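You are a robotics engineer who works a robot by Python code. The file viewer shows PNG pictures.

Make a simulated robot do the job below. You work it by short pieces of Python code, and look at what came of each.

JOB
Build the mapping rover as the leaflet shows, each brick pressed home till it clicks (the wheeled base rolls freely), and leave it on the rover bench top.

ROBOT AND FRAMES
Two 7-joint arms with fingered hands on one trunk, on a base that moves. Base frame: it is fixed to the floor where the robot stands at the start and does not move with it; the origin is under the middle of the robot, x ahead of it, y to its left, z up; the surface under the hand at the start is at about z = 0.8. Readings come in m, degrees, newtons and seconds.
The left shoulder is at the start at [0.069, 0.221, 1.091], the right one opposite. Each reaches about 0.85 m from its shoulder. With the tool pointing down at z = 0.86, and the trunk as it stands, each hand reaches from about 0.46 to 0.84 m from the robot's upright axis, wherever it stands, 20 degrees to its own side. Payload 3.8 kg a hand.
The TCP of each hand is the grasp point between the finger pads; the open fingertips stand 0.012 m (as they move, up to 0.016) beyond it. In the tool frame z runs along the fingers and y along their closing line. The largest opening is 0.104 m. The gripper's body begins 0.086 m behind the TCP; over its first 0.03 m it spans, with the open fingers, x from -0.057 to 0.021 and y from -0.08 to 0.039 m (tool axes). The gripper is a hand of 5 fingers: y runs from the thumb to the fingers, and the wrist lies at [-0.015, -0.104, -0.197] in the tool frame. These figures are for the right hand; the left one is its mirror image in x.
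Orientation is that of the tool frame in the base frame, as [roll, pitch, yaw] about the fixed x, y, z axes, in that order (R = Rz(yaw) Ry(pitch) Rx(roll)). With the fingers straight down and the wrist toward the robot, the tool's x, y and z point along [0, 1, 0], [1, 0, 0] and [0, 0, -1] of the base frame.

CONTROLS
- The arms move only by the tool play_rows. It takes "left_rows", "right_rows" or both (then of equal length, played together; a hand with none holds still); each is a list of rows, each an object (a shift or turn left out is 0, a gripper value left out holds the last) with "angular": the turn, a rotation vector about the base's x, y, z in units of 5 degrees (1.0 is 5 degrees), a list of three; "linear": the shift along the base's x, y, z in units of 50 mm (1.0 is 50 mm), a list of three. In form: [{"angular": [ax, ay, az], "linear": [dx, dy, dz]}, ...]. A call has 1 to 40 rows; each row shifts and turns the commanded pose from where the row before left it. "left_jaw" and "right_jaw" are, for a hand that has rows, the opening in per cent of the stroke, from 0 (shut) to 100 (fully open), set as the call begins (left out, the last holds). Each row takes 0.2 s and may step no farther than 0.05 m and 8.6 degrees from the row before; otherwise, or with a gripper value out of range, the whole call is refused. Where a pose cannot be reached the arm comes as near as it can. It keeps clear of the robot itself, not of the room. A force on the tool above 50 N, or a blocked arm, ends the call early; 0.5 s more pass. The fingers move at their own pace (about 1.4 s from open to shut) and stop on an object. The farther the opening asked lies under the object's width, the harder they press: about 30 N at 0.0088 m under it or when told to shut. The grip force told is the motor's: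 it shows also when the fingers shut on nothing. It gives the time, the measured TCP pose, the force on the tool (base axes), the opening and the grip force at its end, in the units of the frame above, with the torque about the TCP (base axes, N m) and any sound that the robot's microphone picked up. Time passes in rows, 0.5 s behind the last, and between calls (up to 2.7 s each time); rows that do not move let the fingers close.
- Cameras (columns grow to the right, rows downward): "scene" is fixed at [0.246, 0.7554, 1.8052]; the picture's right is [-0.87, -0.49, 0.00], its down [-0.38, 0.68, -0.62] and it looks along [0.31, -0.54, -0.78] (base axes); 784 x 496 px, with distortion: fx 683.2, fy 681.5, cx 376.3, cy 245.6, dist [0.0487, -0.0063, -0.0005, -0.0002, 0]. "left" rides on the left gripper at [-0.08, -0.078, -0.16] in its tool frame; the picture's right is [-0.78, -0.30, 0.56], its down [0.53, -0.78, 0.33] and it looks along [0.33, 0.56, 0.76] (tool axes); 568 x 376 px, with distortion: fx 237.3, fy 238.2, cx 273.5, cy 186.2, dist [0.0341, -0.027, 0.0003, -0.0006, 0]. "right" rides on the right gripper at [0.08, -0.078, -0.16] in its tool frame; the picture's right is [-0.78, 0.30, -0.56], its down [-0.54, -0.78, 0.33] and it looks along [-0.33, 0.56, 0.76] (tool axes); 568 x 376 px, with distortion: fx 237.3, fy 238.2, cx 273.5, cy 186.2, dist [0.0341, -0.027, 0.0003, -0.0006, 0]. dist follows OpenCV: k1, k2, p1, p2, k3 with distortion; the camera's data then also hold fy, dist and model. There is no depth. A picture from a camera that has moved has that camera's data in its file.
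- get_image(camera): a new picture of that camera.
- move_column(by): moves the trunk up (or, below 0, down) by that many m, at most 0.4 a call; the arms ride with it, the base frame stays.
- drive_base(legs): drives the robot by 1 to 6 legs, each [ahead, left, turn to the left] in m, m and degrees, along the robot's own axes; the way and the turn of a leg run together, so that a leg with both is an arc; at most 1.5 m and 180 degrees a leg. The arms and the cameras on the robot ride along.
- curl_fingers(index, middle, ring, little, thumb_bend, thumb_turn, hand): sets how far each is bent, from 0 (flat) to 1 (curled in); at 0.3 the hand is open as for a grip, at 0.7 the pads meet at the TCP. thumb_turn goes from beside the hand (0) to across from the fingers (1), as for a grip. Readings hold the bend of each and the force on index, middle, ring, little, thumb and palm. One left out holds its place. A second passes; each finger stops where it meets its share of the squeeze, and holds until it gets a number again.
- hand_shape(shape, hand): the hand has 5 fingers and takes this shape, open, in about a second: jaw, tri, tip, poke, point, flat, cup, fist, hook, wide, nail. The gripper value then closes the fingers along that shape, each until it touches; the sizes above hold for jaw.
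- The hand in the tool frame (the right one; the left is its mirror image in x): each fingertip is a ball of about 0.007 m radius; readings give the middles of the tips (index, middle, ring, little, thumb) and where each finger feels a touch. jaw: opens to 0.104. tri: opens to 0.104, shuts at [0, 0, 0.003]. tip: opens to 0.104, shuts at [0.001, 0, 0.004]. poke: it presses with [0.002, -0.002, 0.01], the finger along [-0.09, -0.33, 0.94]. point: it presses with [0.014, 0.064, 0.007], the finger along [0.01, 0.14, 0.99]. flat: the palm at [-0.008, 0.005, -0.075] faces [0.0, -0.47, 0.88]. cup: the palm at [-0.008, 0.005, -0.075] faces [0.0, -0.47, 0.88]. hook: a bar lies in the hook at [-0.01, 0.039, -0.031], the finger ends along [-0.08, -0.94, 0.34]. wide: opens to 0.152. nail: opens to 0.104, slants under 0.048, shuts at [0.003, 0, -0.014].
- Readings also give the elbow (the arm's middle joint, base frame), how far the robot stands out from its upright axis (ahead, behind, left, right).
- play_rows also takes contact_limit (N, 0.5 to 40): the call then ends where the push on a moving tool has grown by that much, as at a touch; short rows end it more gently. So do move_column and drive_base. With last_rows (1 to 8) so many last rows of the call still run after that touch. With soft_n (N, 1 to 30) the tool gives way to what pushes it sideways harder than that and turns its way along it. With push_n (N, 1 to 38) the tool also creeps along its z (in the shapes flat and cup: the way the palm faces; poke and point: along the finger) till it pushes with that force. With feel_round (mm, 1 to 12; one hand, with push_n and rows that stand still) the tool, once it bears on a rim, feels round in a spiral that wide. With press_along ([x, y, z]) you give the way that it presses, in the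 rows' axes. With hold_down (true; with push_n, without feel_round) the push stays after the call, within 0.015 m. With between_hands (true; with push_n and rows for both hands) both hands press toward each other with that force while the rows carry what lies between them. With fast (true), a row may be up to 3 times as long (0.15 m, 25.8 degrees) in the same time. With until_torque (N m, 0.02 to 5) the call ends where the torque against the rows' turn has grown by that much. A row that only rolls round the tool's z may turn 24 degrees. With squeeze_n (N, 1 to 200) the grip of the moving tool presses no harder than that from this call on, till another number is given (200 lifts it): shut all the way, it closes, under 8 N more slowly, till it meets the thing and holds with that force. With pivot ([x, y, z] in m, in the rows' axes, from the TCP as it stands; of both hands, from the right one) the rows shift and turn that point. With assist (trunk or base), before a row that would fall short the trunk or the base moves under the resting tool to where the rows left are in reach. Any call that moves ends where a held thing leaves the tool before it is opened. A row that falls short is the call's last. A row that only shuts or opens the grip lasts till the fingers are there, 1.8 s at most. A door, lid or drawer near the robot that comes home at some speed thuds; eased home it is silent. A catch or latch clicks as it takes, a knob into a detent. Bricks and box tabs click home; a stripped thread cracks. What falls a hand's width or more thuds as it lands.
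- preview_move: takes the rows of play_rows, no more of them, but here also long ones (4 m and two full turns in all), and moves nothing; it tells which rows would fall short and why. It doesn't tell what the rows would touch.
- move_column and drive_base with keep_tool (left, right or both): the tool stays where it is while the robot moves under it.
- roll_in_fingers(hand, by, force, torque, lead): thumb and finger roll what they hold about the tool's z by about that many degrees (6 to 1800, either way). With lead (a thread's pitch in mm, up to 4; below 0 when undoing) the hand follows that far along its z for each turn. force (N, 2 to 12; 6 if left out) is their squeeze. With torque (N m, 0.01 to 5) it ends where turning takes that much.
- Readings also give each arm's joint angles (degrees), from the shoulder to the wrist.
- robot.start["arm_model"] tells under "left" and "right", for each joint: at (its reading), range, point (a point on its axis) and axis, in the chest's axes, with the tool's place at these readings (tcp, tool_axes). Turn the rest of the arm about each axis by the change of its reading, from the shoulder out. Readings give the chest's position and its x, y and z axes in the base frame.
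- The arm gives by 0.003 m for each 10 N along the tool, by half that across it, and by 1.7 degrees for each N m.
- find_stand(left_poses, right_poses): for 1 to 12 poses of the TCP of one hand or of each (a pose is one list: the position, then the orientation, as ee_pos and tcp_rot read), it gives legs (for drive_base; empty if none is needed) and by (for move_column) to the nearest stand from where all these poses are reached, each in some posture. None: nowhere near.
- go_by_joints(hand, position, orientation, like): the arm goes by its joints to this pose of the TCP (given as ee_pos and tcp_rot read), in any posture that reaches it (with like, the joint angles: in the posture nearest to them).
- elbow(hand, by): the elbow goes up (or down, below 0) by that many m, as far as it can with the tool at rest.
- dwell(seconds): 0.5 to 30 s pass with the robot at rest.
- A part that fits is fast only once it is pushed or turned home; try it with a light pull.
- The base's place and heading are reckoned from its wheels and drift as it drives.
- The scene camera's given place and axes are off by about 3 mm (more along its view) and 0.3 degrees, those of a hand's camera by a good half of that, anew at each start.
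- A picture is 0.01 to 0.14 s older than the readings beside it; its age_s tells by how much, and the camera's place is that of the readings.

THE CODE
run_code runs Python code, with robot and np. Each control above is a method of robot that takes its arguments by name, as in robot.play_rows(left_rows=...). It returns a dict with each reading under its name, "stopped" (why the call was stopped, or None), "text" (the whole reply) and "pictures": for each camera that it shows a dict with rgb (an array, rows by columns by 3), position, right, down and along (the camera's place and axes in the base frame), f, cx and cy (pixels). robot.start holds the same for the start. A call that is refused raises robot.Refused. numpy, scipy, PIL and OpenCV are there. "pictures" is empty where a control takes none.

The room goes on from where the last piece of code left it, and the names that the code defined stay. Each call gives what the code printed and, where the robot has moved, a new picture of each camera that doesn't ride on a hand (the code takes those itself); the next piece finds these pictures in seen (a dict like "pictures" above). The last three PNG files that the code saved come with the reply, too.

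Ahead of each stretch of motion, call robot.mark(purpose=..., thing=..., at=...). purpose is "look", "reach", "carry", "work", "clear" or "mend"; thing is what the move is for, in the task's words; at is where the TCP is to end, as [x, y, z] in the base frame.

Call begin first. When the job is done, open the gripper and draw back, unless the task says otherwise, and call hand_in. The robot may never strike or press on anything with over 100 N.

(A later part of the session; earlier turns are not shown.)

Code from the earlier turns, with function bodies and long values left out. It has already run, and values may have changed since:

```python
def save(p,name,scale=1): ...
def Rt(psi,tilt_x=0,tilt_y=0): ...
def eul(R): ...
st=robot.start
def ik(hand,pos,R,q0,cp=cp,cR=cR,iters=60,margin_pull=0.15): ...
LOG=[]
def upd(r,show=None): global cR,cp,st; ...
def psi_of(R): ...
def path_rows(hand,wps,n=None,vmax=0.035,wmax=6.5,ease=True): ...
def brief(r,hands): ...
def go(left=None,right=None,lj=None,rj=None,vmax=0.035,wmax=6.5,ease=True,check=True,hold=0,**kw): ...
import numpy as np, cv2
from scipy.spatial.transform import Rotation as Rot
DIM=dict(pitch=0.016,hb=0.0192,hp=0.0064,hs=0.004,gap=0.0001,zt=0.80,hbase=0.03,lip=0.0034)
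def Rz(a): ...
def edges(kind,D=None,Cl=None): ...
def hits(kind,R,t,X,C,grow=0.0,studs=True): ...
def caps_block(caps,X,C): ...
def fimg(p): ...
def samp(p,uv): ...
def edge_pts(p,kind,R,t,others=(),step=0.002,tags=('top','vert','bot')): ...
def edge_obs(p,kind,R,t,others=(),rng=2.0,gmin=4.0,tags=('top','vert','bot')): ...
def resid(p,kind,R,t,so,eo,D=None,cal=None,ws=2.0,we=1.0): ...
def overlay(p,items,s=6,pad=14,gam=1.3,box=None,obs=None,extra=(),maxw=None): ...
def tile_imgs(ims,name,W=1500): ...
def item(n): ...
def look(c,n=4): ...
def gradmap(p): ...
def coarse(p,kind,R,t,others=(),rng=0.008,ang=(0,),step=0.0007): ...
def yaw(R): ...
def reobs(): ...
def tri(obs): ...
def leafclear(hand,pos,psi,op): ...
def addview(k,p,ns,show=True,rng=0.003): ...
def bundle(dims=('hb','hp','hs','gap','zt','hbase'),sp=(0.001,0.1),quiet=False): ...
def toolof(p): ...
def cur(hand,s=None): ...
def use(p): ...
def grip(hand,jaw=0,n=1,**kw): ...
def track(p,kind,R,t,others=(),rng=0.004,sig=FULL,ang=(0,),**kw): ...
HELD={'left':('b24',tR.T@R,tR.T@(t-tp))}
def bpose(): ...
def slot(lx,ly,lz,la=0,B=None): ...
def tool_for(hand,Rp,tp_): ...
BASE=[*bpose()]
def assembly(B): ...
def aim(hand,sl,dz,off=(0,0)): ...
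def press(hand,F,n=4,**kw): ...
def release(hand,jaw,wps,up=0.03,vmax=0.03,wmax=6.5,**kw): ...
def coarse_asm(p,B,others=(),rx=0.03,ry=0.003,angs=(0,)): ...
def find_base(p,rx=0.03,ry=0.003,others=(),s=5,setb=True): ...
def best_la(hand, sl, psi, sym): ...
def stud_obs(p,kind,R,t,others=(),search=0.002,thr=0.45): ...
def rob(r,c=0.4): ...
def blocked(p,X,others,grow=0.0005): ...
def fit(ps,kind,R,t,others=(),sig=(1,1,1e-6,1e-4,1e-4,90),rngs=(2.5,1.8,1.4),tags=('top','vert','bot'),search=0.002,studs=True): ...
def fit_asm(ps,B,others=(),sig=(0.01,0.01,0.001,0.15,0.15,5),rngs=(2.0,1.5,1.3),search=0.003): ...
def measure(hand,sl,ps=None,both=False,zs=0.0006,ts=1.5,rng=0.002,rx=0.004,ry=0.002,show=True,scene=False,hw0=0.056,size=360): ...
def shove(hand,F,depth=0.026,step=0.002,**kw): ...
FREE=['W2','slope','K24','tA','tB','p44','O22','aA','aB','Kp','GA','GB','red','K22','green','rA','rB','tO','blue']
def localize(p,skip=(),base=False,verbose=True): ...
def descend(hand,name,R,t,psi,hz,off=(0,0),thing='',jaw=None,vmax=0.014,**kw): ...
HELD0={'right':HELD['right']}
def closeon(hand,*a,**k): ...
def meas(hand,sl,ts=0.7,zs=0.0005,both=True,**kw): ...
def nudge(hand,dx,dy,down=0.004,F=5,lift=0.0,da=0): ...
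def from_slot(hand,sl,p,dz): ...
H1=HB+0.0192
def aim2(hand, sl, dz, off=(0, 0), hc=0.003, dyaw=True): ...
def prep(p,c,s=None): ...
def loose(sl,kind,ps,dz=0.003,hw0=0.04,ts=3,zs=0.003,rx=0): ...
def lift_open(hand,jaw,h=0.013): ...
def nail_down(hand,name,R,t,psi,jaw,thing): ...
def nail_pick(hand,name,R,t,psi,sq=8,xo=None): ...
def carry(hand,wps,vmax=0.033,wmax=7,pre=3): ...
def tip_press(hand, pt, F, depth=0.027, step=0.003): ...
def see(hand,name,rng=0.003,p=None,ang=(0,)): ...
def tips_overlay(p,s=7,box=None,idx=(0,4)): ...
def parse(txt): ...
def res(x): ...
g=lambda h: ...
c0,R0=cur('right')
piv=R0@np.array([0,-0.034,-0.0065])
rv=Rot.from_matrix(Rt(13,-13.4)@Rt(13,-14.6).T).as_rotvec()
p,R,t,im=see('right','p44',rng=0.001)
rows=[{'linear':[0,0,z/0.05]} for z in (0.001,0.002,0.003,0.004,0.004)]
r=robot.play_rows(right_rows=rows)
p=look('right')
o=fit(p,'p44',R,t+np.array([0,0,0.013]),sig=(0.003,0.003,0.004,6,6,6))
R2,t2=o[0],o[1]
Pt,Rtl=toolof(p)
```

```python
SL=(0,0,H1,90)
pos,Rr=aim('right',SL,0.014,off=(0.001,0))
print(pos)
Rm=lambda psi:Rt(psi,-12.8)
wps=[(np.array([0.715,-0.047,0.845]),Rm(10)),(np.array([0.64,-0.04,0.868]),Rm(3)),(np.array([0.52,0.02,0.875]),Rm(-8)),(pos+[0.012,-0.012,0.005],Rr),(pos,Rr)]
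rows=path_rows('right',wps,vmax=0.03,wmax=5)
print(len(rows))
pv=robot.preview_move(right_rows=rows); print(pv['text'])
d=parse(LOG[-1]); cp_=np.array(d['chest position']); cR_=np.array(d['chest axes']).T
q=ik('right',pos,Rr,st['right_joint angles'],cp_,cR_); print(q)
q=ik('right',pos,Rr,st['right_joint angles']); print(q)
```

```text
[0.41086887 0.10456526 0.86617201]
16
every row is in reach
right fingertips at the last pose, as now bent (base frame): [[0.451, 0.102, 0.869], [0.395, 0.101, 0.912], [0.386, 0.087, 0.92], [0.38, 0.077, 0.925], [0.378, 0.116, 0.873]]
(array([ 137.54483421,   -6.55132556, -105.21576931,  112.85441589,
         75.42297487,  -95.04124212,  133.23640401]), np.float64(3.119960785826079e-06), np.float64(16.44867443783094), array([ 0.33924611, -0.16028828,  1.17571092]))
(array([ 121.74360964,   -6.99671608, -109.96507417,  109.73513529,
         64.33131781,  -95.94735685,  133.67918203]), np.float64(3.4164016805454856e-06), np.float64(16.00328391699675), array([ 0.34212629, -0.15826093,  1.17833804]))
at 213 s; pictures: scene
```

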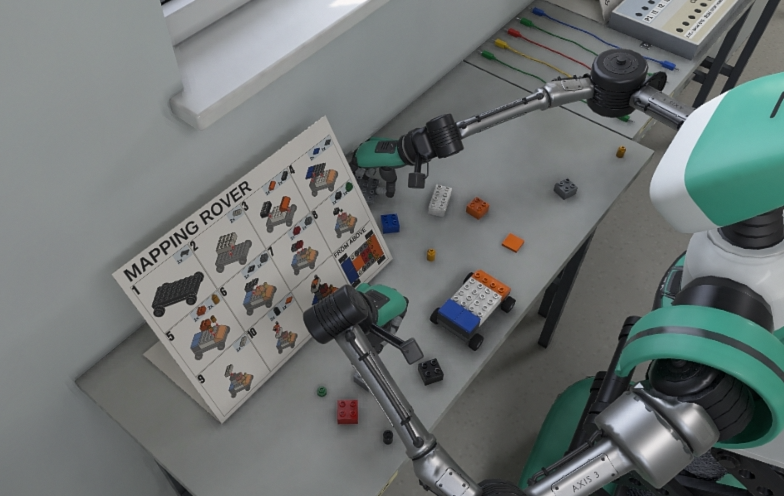

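```python
robot.mark(purpose='carry',thing='grey 4x4 plate',at=[float(x) for x in pos-[0,0,0.014]])
r=go(right=wps,vmax=0.03,wmax=5)
ps,e,ea=meas('right',SL,ts=2.5,zs=0.001,rng=0,rx=0.002)
save(ps[0],'r.png',2)
```

```text
t=217.2 stopped=None
 right pos [0.4106, 0.1059, 0.8664] rot [167.7, -0.7, 74.4] psi -15.8 F [0.0, 0.0, 1.2] T [0.0, -0.01, 0.01] open 0.0599 grip 4.4 ff [4.0, 0.1, 0.1, 0.0, 4.0, 0.0]
   tips [[0.0076, 0.0395, 0.0057], [-0.0084, -0.0038, -0.0471], [0.0014, -0.0322, -0.0141]] q [119, -3, -97, 113, 61, -110, 127]
  >> right_touch: [[0.007, 0.0347, 0.0041], -, -, -, [0.0015, -0.0263, -0.0077]]
  >> right joints allow a turn about the tool's z of: [50.0, -280.0]
held in tool [3.69 3.63 1.54] obs [(12, 72), (16, 88)] | base [[415.8, 108.0, 802.2], [416.0, 108.6, 802.5]] [  -0.      0.11 -100.47]
OFF (rover axes, mm) [ 0.51  0.73 13.19] deg [-0.01  0.43  0.03] sd [0.16 0.17 0.23 0.19 0.19 0.16]
at 217 s; pictures: scene, a.png, r.png
```

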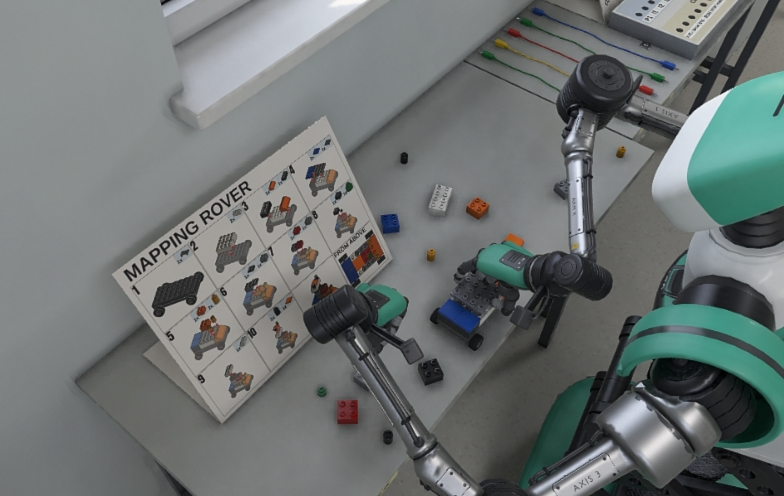

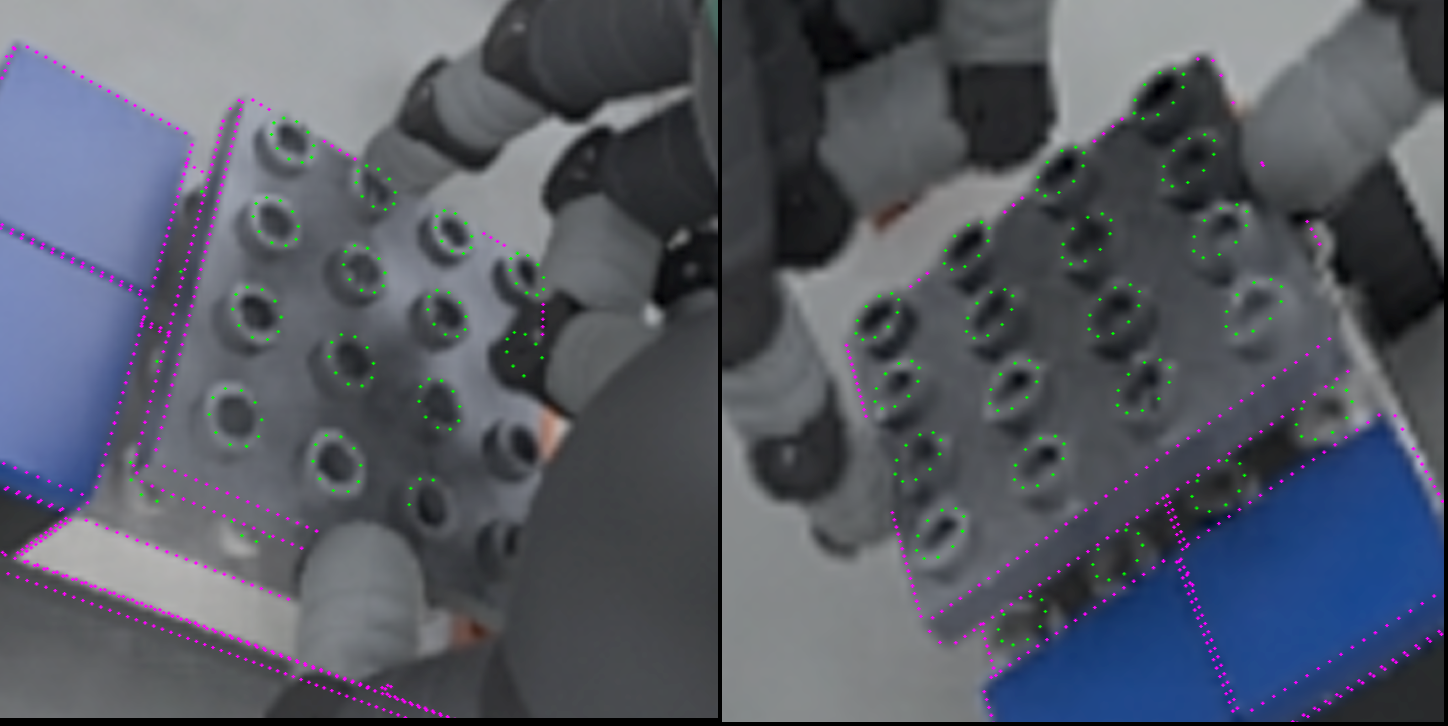

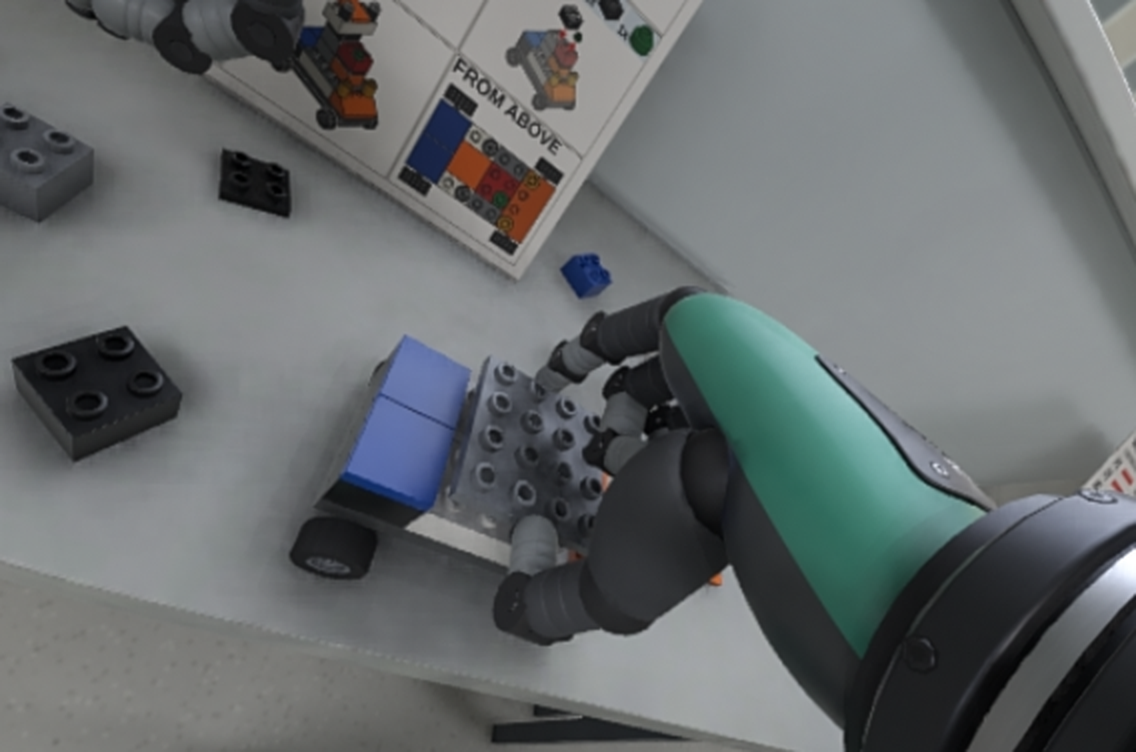

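```python
pos,Rr=aim('right',SL,0.006,off=(0.0007,0))
r=go(right=[(pos,Rr)],vmax=0.004,wmax=2)
ps,e,ea=meas('right',SL,ts=1.5,zs=0.0007,rng=0,rx=0.001)
```

```text
t=218.4 stopped=None
 right pos [0.4087, 0.1056, 0.8598] rot [167.4, -0.1, 74.4] psi -15.6 F [0.2, 0.4, -0.6] T [-0.02, 0.03, -0.01] open 0.0599 grip 4.0 ff [4.0, 0.1, 0.1, 0.1, 4.1, 0.0]
   tips [[0.0076, 0.0395, 0.0057], [-0.0084, -0.0038, -0.0471], [0.0014, -0.0322, -0.0141]] q [119, -3, -98, 113, 60, -110, 128]
  >> right_touch: [[0.0072, 0.0351, 0.0033], -, -, -, [0.0008, -0.0273, -0.008]]
  >> right joints allow a turn about the tool's z of: [50.0, -280.0]
held in tool [3.83 3.38 1.09] obs [(11, 66), (15, 91)] | base [[415.8, 107.9, 802.3], [416.4, 107.3, 801.4]] [  -0.05    0.13 -100.38]
OFF (rover axes, mm) [ 0.48 -2.    6.44] deg [ 0.18 -0.07 -0.08] sd [0.17 0.21 0.26 0.2  0.2  0.18]
at 218 s; pictures: scene, a.png
```

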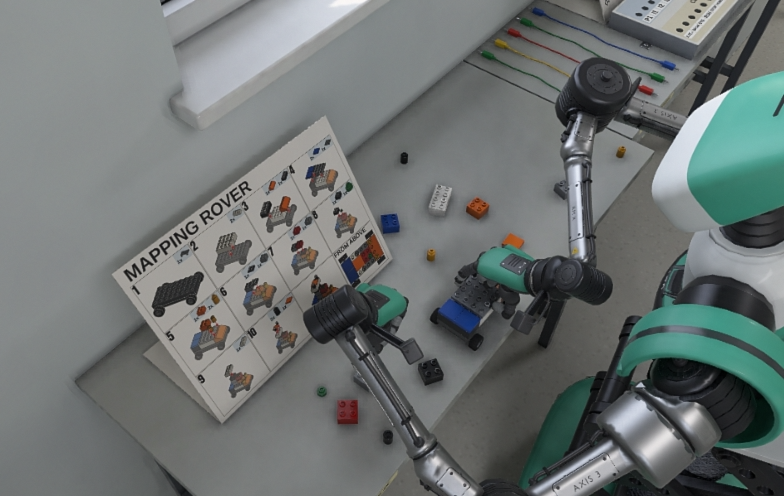

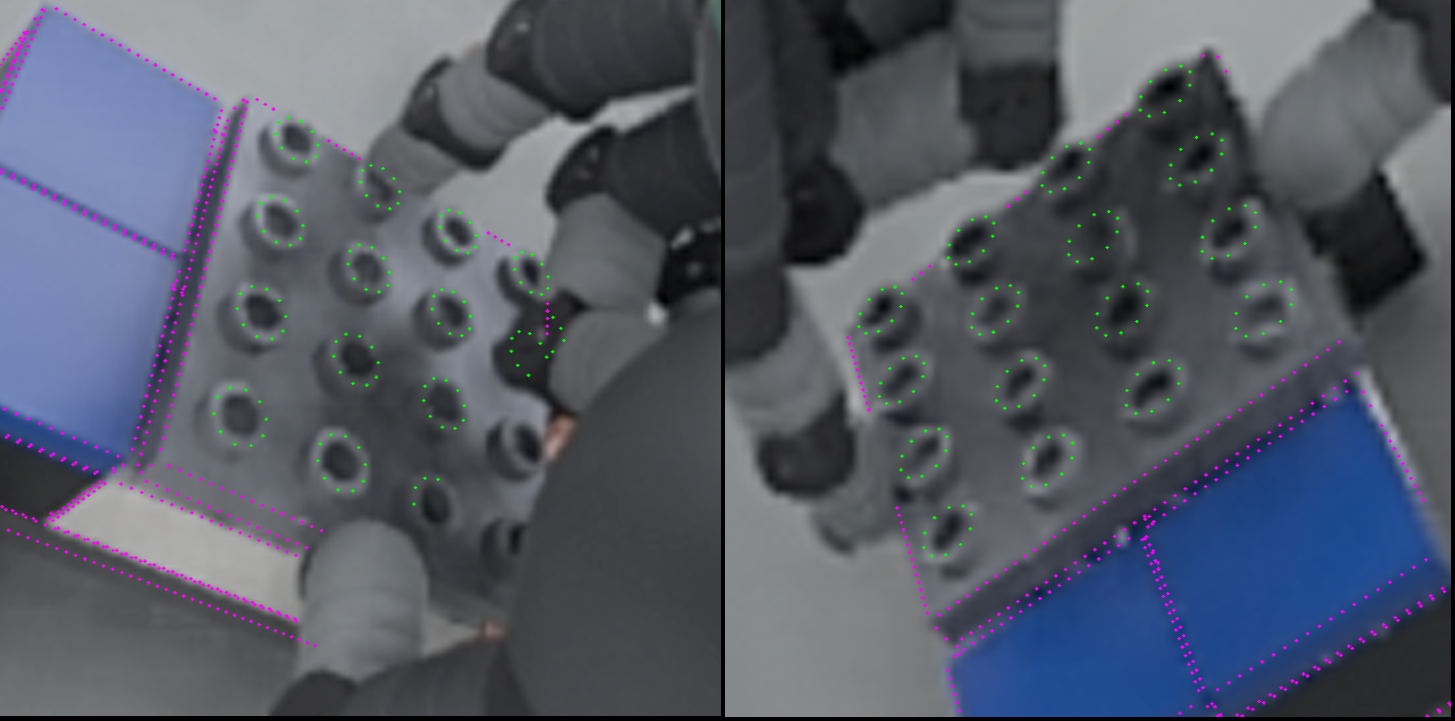

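```python
pos,Rr=aim('right',SL,0.005,off=(0.0003,0))
r=go(right=[(pos,Rr)],vmax=0.002,wmax=2)
ps,e,ea=meas('right',SL,ts=1.5,zs=0.0007,rng=0,rx=0.001)
```

```text
t=219.4 stopped=None
 right pos [0.4129, 0.1054, 0.858] rot [167.4, -0.1, 74.5] psi -15.5 F [-0.4, 0.2, 0.3] T [-0.03, -0.02, 0.0] open 0.0599 grip 4.3 ff [3.9, 0.1, 0.1, 0.1, 4.1, 0.0]
   tips [[0.0076, 0.0395, 0.0057], [-0.0084, -0.0038, -0.0471], [0.0014, -0.0322, -0.0141]] q [119, -3, -98, 113, 60, -109, 127]
  >> right_touch: [[0.0081, 0.0348, 0.0042], -, -, -, [0.0015, -0.0267, -0.008]]
  >> right joints allow a turn about the tool's z of: [50.0, -280.0]
held in tool [4.08 3.11 0.79] obs [(12, 83), (16, 95)] | base [[416.1, 108.0, 801.9], [416.6, 107.3, 801.4]] [  -0.01    0.16 -100.34]
OFF (rover axes, mm) [-0.12  0.63  5.15] deg [ 0.18  0.01 -0.36] sd [0.16 0.2  0.25 0.2  0.2  0.18]
at 219 s; pictures: scene, a.png
```

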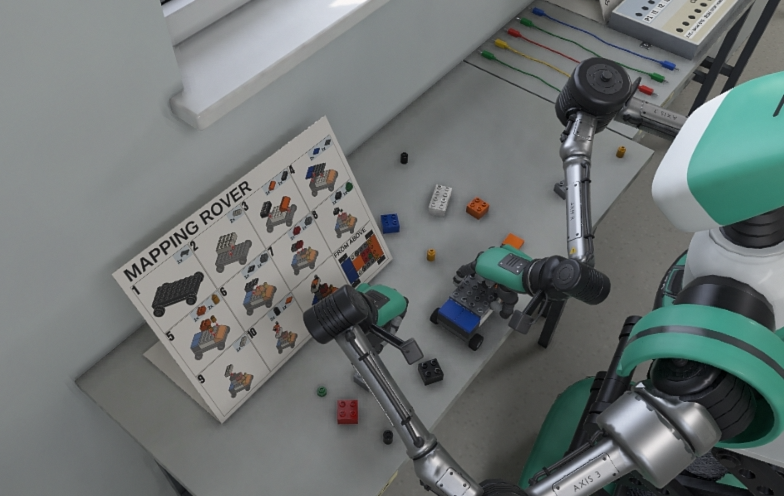

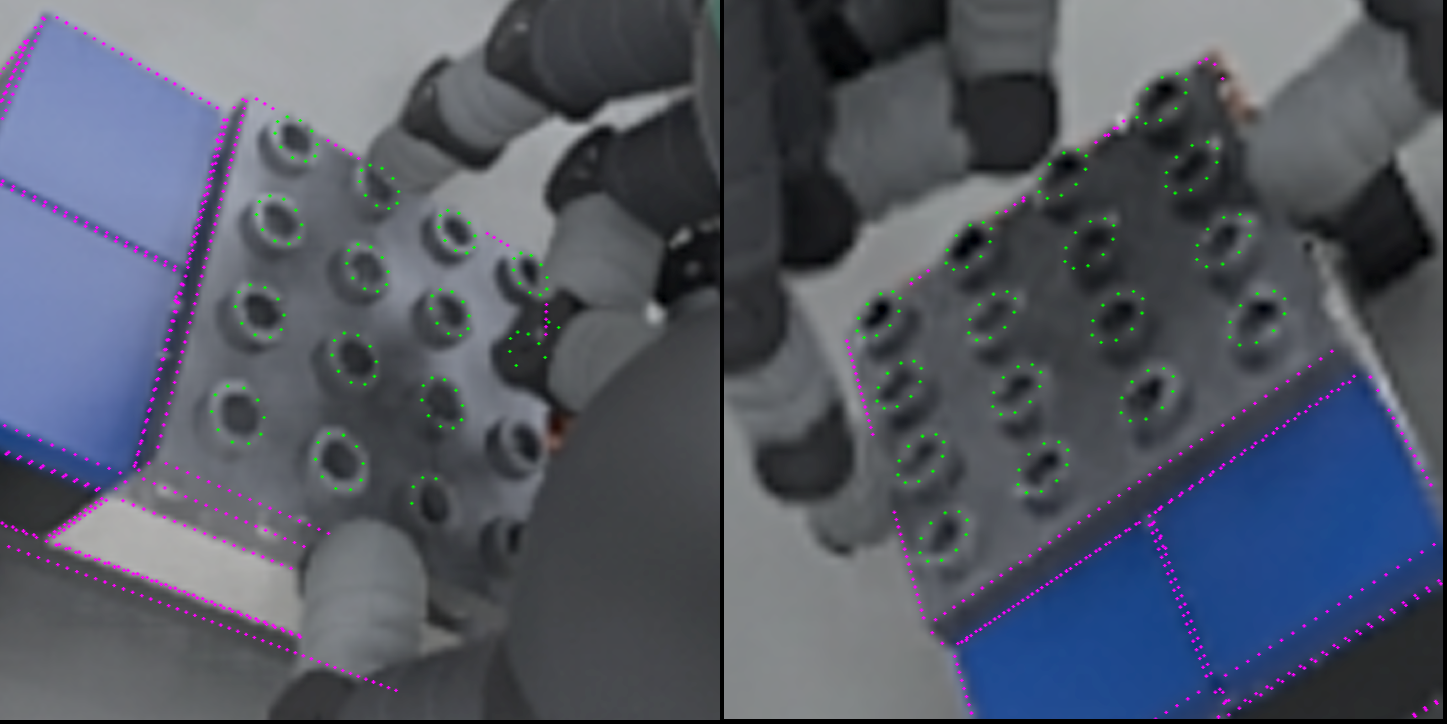

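```python
r=nudge('right',0.0,-0.0003,down=0.004,F=2.5)
ps,e,ea=meas('right',SL,ts=1.5,zs=0.001,rng=0,rx=0.001)
```

```text
t=221.2 stopped=stopped in row 5 (right hand): the force on the tool changed by as much as was asked; the commanded pose now lies on the row's line, as far along as the tool got
 right pos [0.4109, 0.1075, 0.8567] rot [167.4, -0.1, 74.5] psi -15.5 F [-0.4, -0.3, 1.3] T [0.01, 0.01, 0.0] open 0.06 grip 4.6 ff [4.1, 0.0, 0.0, 0.0, 4.5, 0.0]
   tips [[0.0076, 0.0395, 0.0057], [-0.0084, -0.0038, -0.0471], [0.0014, -0.0322, -0.0141]] q [120, -4, -98, 113, 61, -109, 128]
  >> right_touch: [[0.0063, 0.0343, 0.004], -, -, -, [0.0021, -0.0268, -0.0077]]
  >> right joints allow a turn about the tool's z of: [50.0, -280.0]
  >> stopped in row 5 (right hand): the force on the tool changed by as much as was asked; the commanded pose now lies on the row's line, as far along as the tool got
held in tool [3.78 3.41 0.73] obs [(12, 64), (16, 62)] | base [[416.6, 108.3, 801.9], [416.8, 108.0, 801.6]] [   0.      0.15 -100.38]
OFF (rover axes, mm) [-0.16 -0.19  3.7 ] deg [ 0.49 -0.11 -0.08] sd [0.17 0.22 0.27 0.22 0.24 0.19]
at 221 s; pictures: scene, a.png
```

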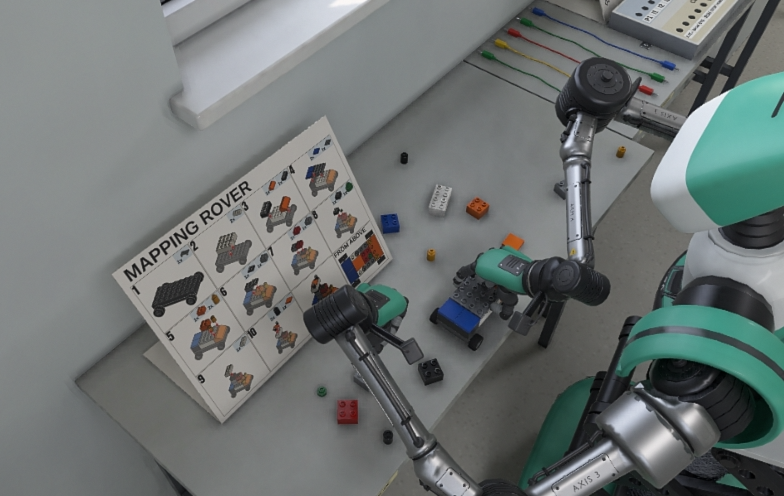

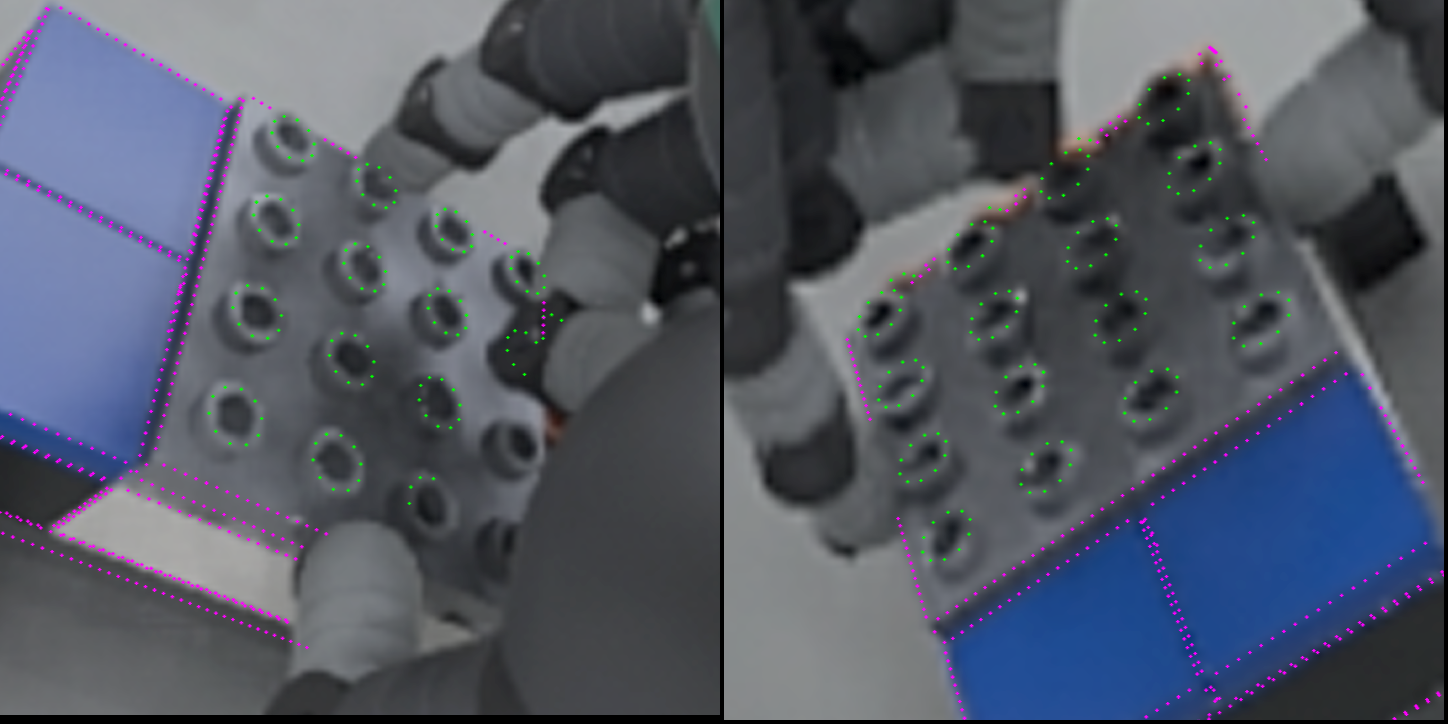

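```python
robot.mark(purpose='clear',thing='grey 4x4 plate',at=[0.412,0.1075,0.889])
rows=[{'linear':[0,0,z/0.05]} for z in (0,0,0.002,0.008,0.012,0.010)]
r=robot.play_rows(right_rows=rows,right_jaw=76,squeeze_n=200); upd(r); brief(r,['right'])
ps=[look('right'),look('left')]
out=loose(SL,'p44',ps,dz=0.003,hw0=0.056)
```

```text
t=223.9 stopped=None
 right pos [0.4135, 0.1077, 0.8878] rot [167.6, 0.0, 74.4] psi -15.6 F [0.2, -0.3, 0.1] T [0.0, 0.02, -0.01] open 0.0764 grip 0.2 ff [0.1, 0.0, 0.0, 0.1, 0.1, 0.1]
   tips [[0.0017, 0.0467, 0.0036], [-0.0084, -0.0038, -0.0471], [0.0004, -0.0472, 0.0029]] q [121, -3, -94, 112, 63, -111, 125]
  >> right joints allow a turn about the tool's z of: [60.0, -280.0]
held in tool [ 3.59 -3.77 31.15] obs [(15, 73), (16, 71)] | base [[416.5, 108.3, 802.1], [417.1, 107.7, 801.1]] [   0.02    0.05 -100.59]
OFF (rover axes, mm) [-0.49 -0.34  4.05] deg [ 0.53 -0.05  0.08] sd [0.17 0.2  0.28 0.22 0.2  0.2 ]
at 224 s; pictures: scene, a.png
```

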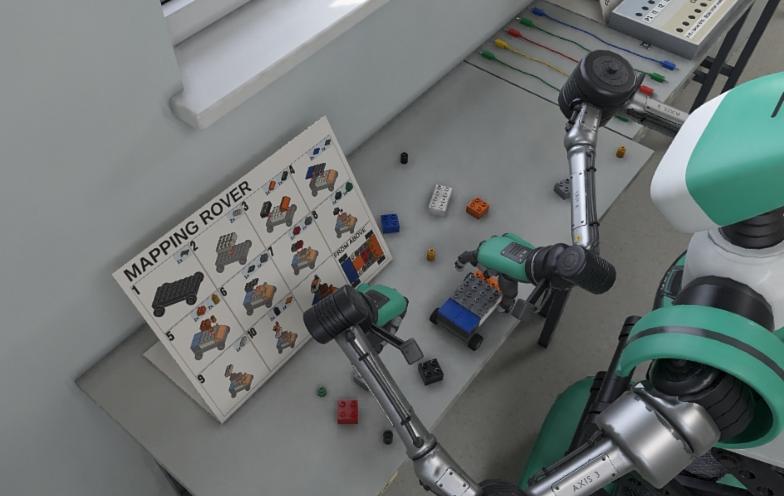

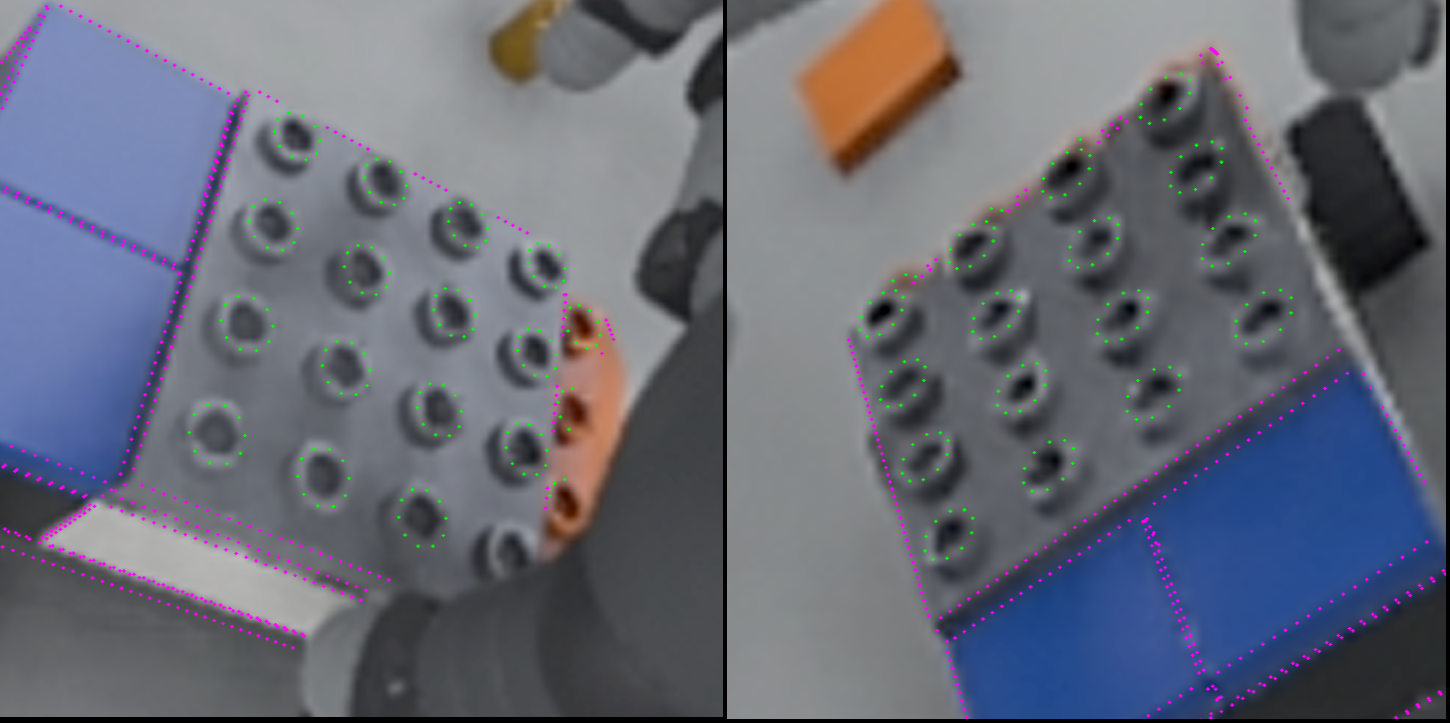

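```python
Rs,ts_=slot(0,0,H1,0)
robot.mark(purpose='work',thing='grey 4x4 plate',at=[float(ts_[0]),float(ts_[1]),float(ts_[2]+0.016)])
r=robot.hand_shape(shape='poke',hand='right'); upd(r); brief(r,['right'])
print(st['right_fingertips'])
p=look('right'); localize(p); use(p)
tile_imgs([tips_overlay(p,idx=(0,))],'o.png'); save(p,'r.png',2)
print(cur('right')[0], ts_)
```

```text
t=225.5 stopped=None
 right pos [0.4132, 0.1077, 0.8877] rot [167.6, 0.0, 74.4] psi -15.6 F [0.8, 0.0, -0.1] T [0.01, -0.02, 0.0] open 0.0 grip 0.1 ff [0.0, 0.1, 0.1, 0.0, 0.0, 0.1]
   tips [[0.0006, 0.0075, 0.0046], [-0.0095, -0.0029, -0.0421], [0.0101, 0.0011, -0.0382]] q [121, -3, -94, 112, 63, -111, 125]
[[0.0006, 0.0075, 0.0046], [-0.0095, -0.0029, -0.0421], [-0.0255, -0.0066, -0.0511], [-0.0385, -0.009, -0.0537], [0.0101, 0.0011, -0.0382]]
loc ['Kp', 'GA', 'K22'] [ 0.82 -0.27  0.08 -0.08  0.05 -0.17] sd [0.28 0.36 0.45]
[0.41217009 0.10619157 0.88829359] [0.40895666 0.08847078 0.85311544]
at 225 s; pictures: scene, o.png, r.png
```

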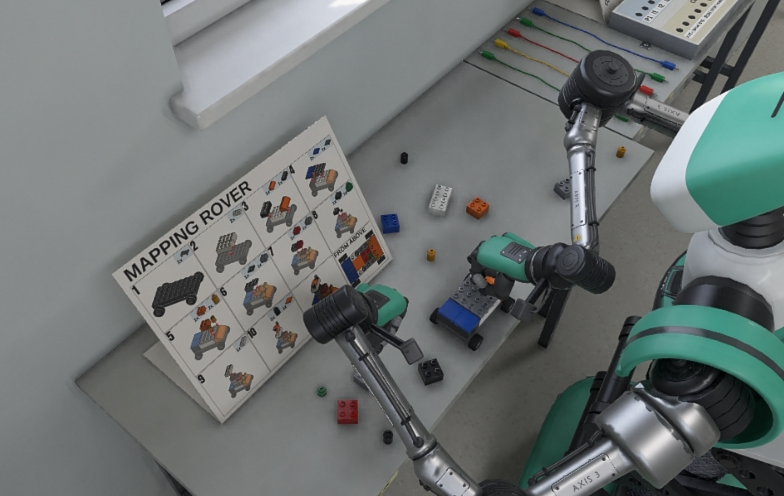

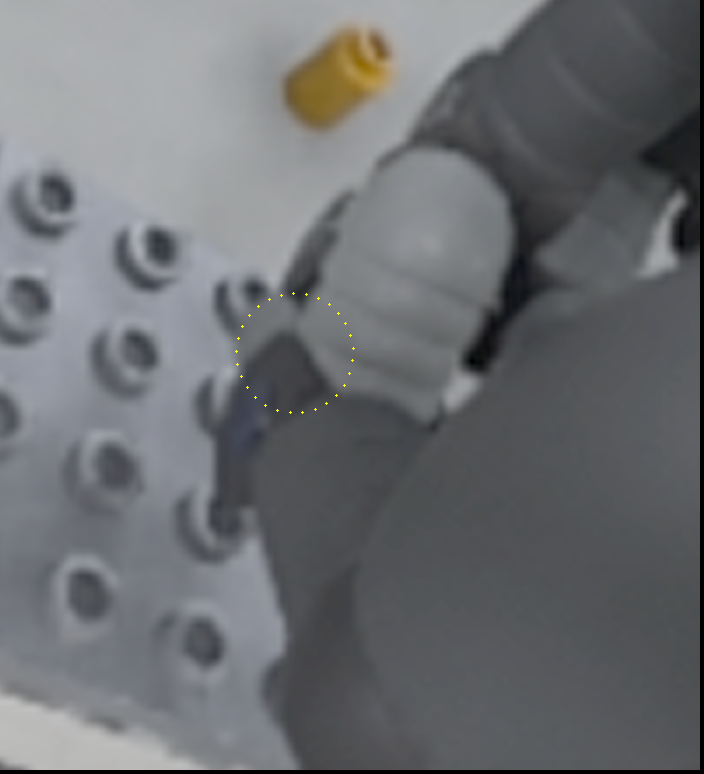

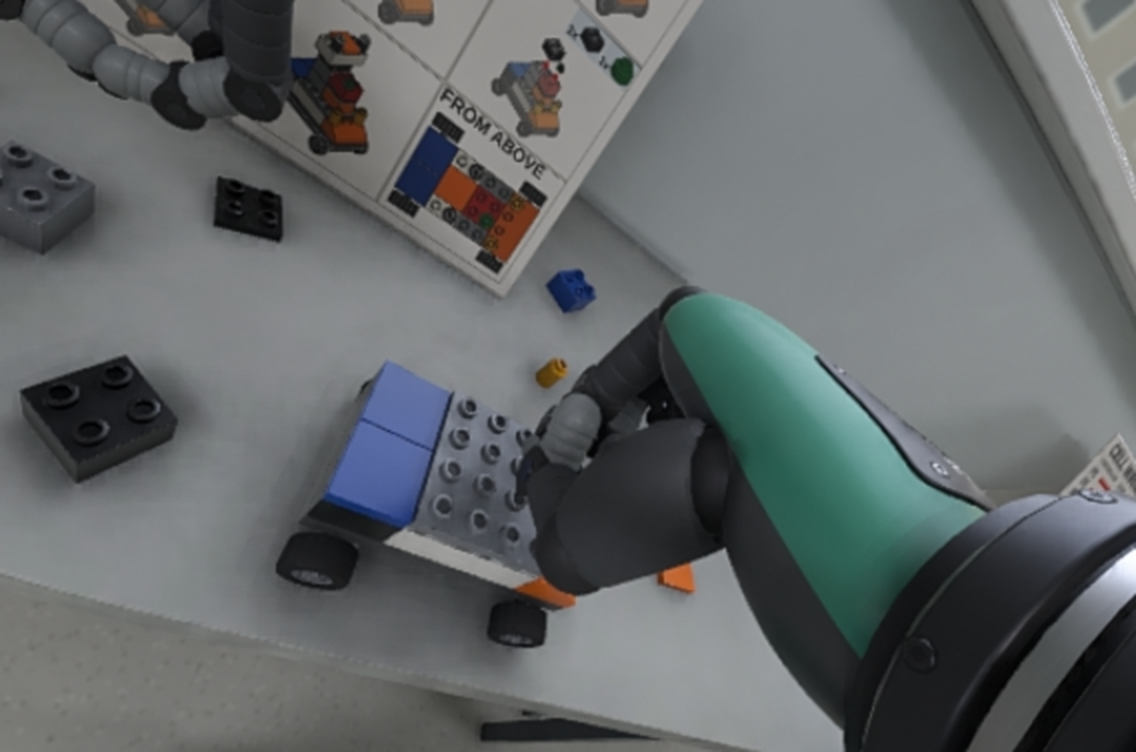

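```python
Rs,ts_=slot(0,0,H1,0,BASE); print(ts_)
c0,R0=cur('right')
tipv=R0@np.array(st['right_fingertips'][0])
tgt=np.array([ts_[0]-tipv[0],ts_[1]-tipv[1],c0[2]-0.010])
robot.mark(purpose='work',thing='grey 4x4 plate',at=[float(tgt[0]),float(tgt[1]),float(tgt[2]-0.008)])
r=go(right=[(tgt,R0),(tgt-[0,0,0.008],R0)],vmax=0.004,ease=False,contact_limit=4)
print(st['right_fingertips'][0])
pl=look('left'); save(pl,'l.png',2)
```

```text
[0.41646887 0.10826425 0.85325909]
t=227.0 stopped=None
 right pos [0.4096, 0.1103, 0.872] rot [167.5, -0.1, 74.5] psi -15.5 F [1.6, -0.6, 2.3] T [0.01, -0.01, -0.01] open 0.0 grip 0.0 ff [4.4, 0.0, 0.0, 0.0, 0.1, 0.1]
   tips [[0.0034, -0.0011, 0.0025], [-0.0091, -0.0038, -0.0469], [0.0059, -0.0035, -0.0409]] q [120, -4, -96, 112, 62, -111, 126]
  >> right_touch: [[0.0031, -0.0008, 0.007], -, -, -, -]
  >> right joints allow a turn about the tool's z of: [60.0, -280.0]
[0.0034, -0.0011, 0.0025]
at 227 s; pictures: scene, l.png
```

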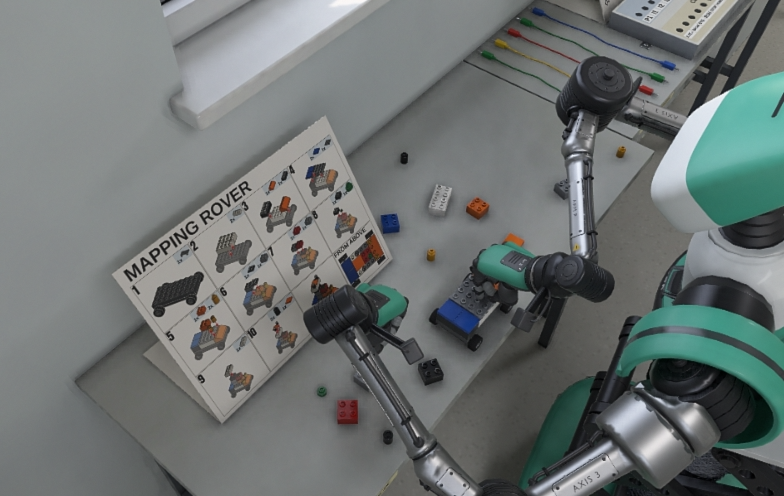

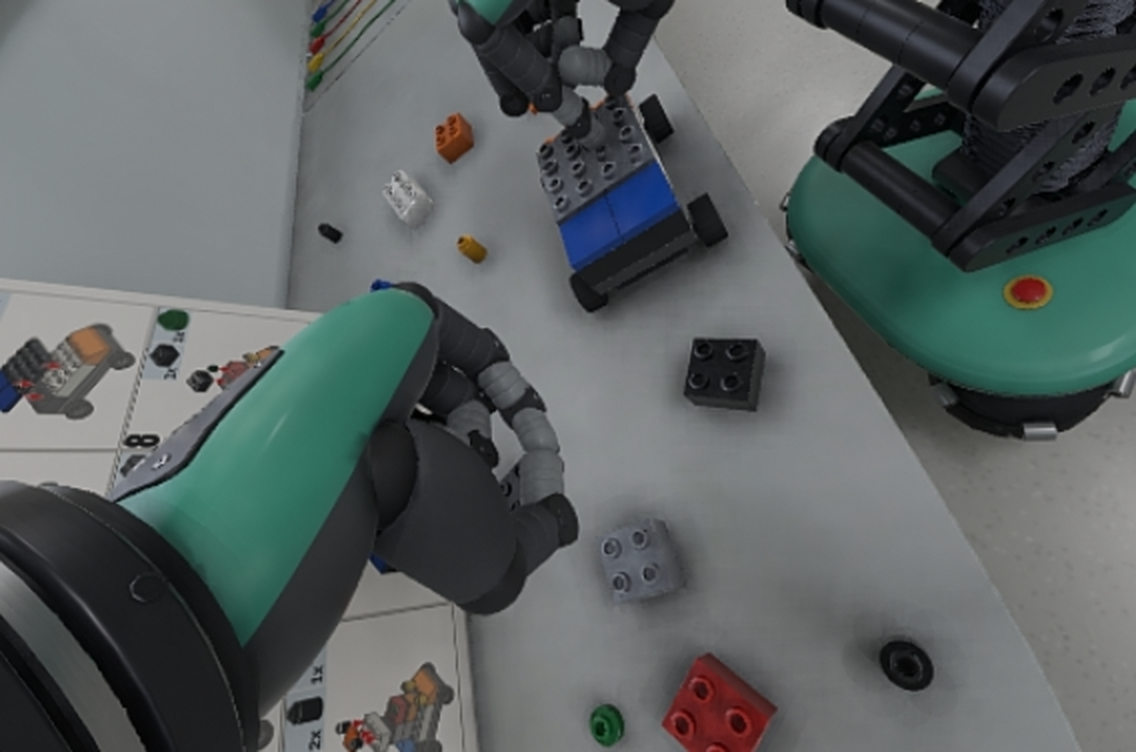

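```python
r=shove('right',30,depth=0.022,step=0.002)
d=parse(r['text']); print(d.get('heard'), d['right_fingertips'][0], d.get('right_touch'))
ps=[look('left')]
save(ps[0],'l.png',2)
```

```text
t=229.2 stopped=stopped in row 9 (right hand): the force on the tool changed by as much as was asked; the commanded pose now lies on the row's line, as far along as the tool got
 right pos [0.4107, 0.1101, 0.8709] rot [167.0, -0.5, 74.1] psi -16.0 F [2.6, -1.0, 2.8] T [0.0, -0.01, -0.04] open 0.0 grip 0.1 ff [5.2, 0.0, 0.0, 0.1, 0.0, 0.0]
   tips [[0.0021, -0.0001, 0.004], [-0.0091, -0.0038, -0.0469], [0.0059, -0.0035, -0.0409]] q [119, -4, -96, 112, 61, -111, 127]
  >> right_touch: [[0.0017, -0.0025, 0.0062], -, -, -, -]
  >> right joints allow a turn about the tool's z of: [60.0, -280.0]
  >> stopped in row 9 (right hand): the force on the tool changed by as much as was asked; the commanded pose now lies on the row's line, as far along as the tool got
None [0.0021, -0.0001, 0.004] [[0.0017, -0.0025, 0.0062], -, -, -, -]
at 230 s; pictures: scene, l.png
```

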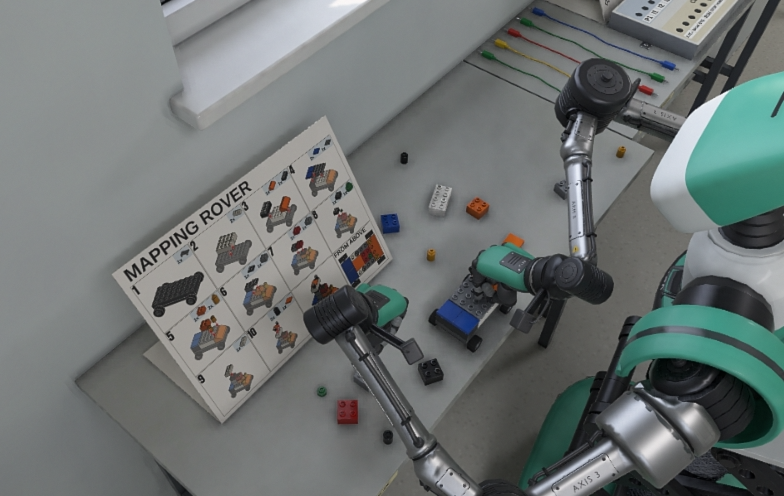

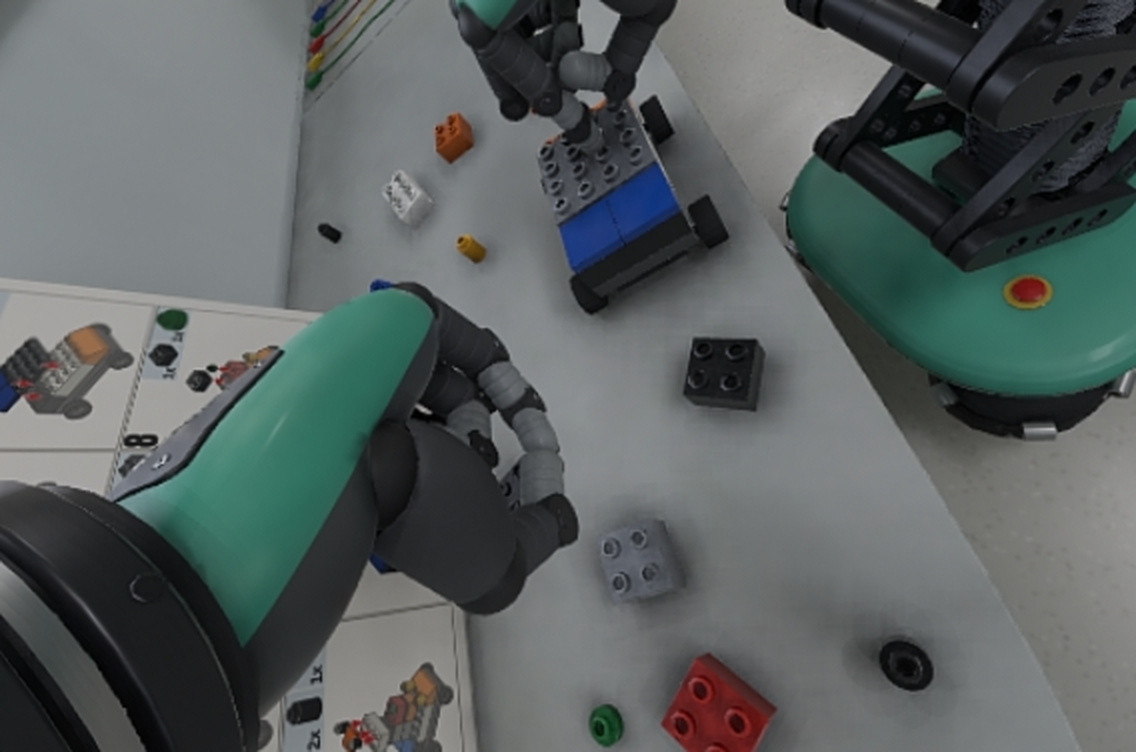

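```python
ps=[look('right'),look('left')]
out=loose(SL,'p44',ps,dz=0.002,hw0=0.056,rx=0.004)
```

```text
held in tool [ 1.11  2.05 16.09] obs [(1, 87), (1, 112)] | base [[417.1, 111.6, 801.6], [417.8, 111.3, 801.6]] [   0.05    0.11 -100.48]
OFF (rover axes, mm) [ 1.87 -0.92  2.74] deg [1.91 1.66 0.92] sd [0.19 0.2  0.35 0.42 0.42 0.25]
at 230 s; pictures: a.png
```

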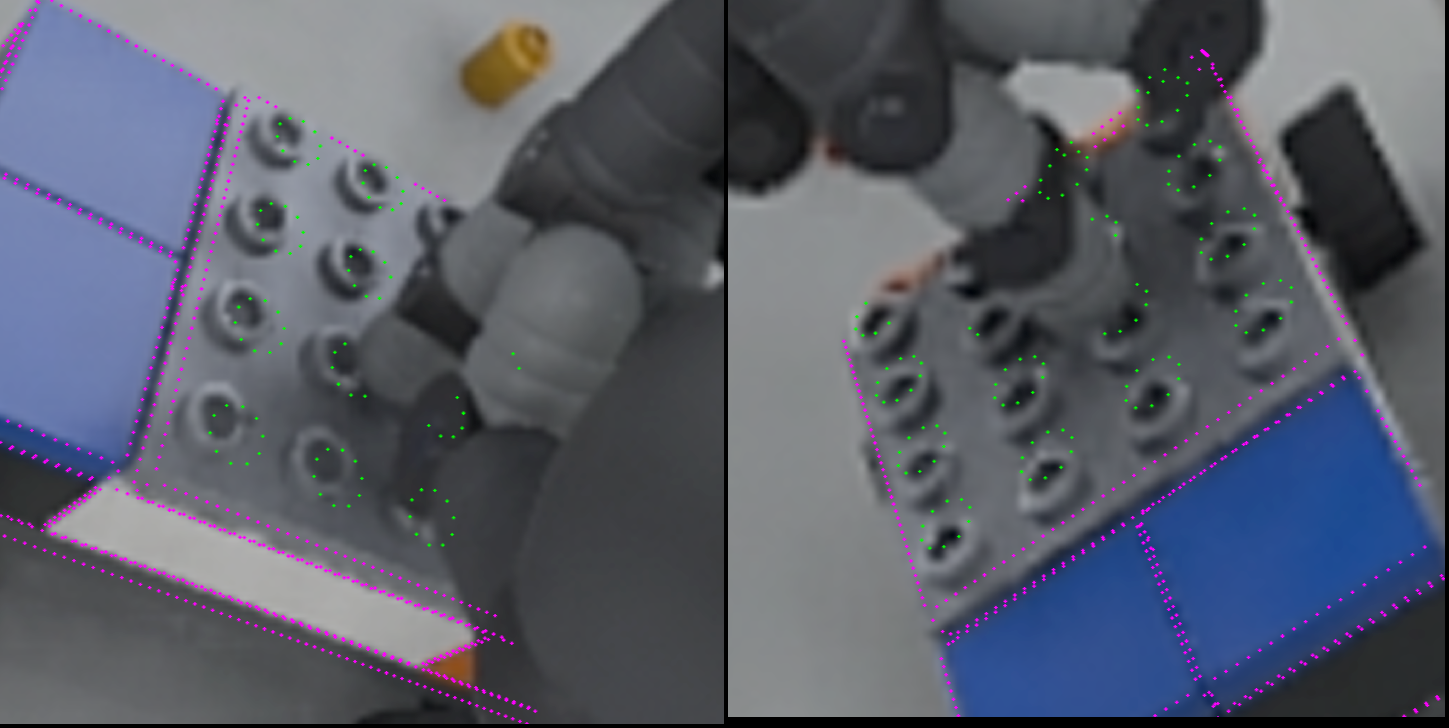

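```python
for dz in (0.003,0.0005):
    out=loose(SL,'p44',ps,dz=dz,hw0=0.056,rx=0)
```

```text
held in tool [ 3.67  1.88 15.17] obs [(7, 83), (9, 62)] | base [[416.9, 111.7, 802.2], [417.9, 111.1, 801.3]] [   0.02    0.22 -100.42]
OFF (rover axes, mm) [-0.7  -0.83  3.  ] deg [ 0.71  0.58 -0.48] sd [0.17 0.2  0.29 0.27 0.36 0.21]
held in tool [ 3.69  1.87 15.15] obs [(7, 83), (9, 61)] | base [[416.8, 111.8, 802.2], [417.9, 111.1, 801.2]] [   0.02    0.22 -100.43]
OFF (rover axes, mm) [-0.72 -0.83  3.02] deg [ 0.72  0.57 -0.5 ] sd [0.17 0.2  0.29 0.27 0.36 0.21]
at 230 s; pictures: a.png
```

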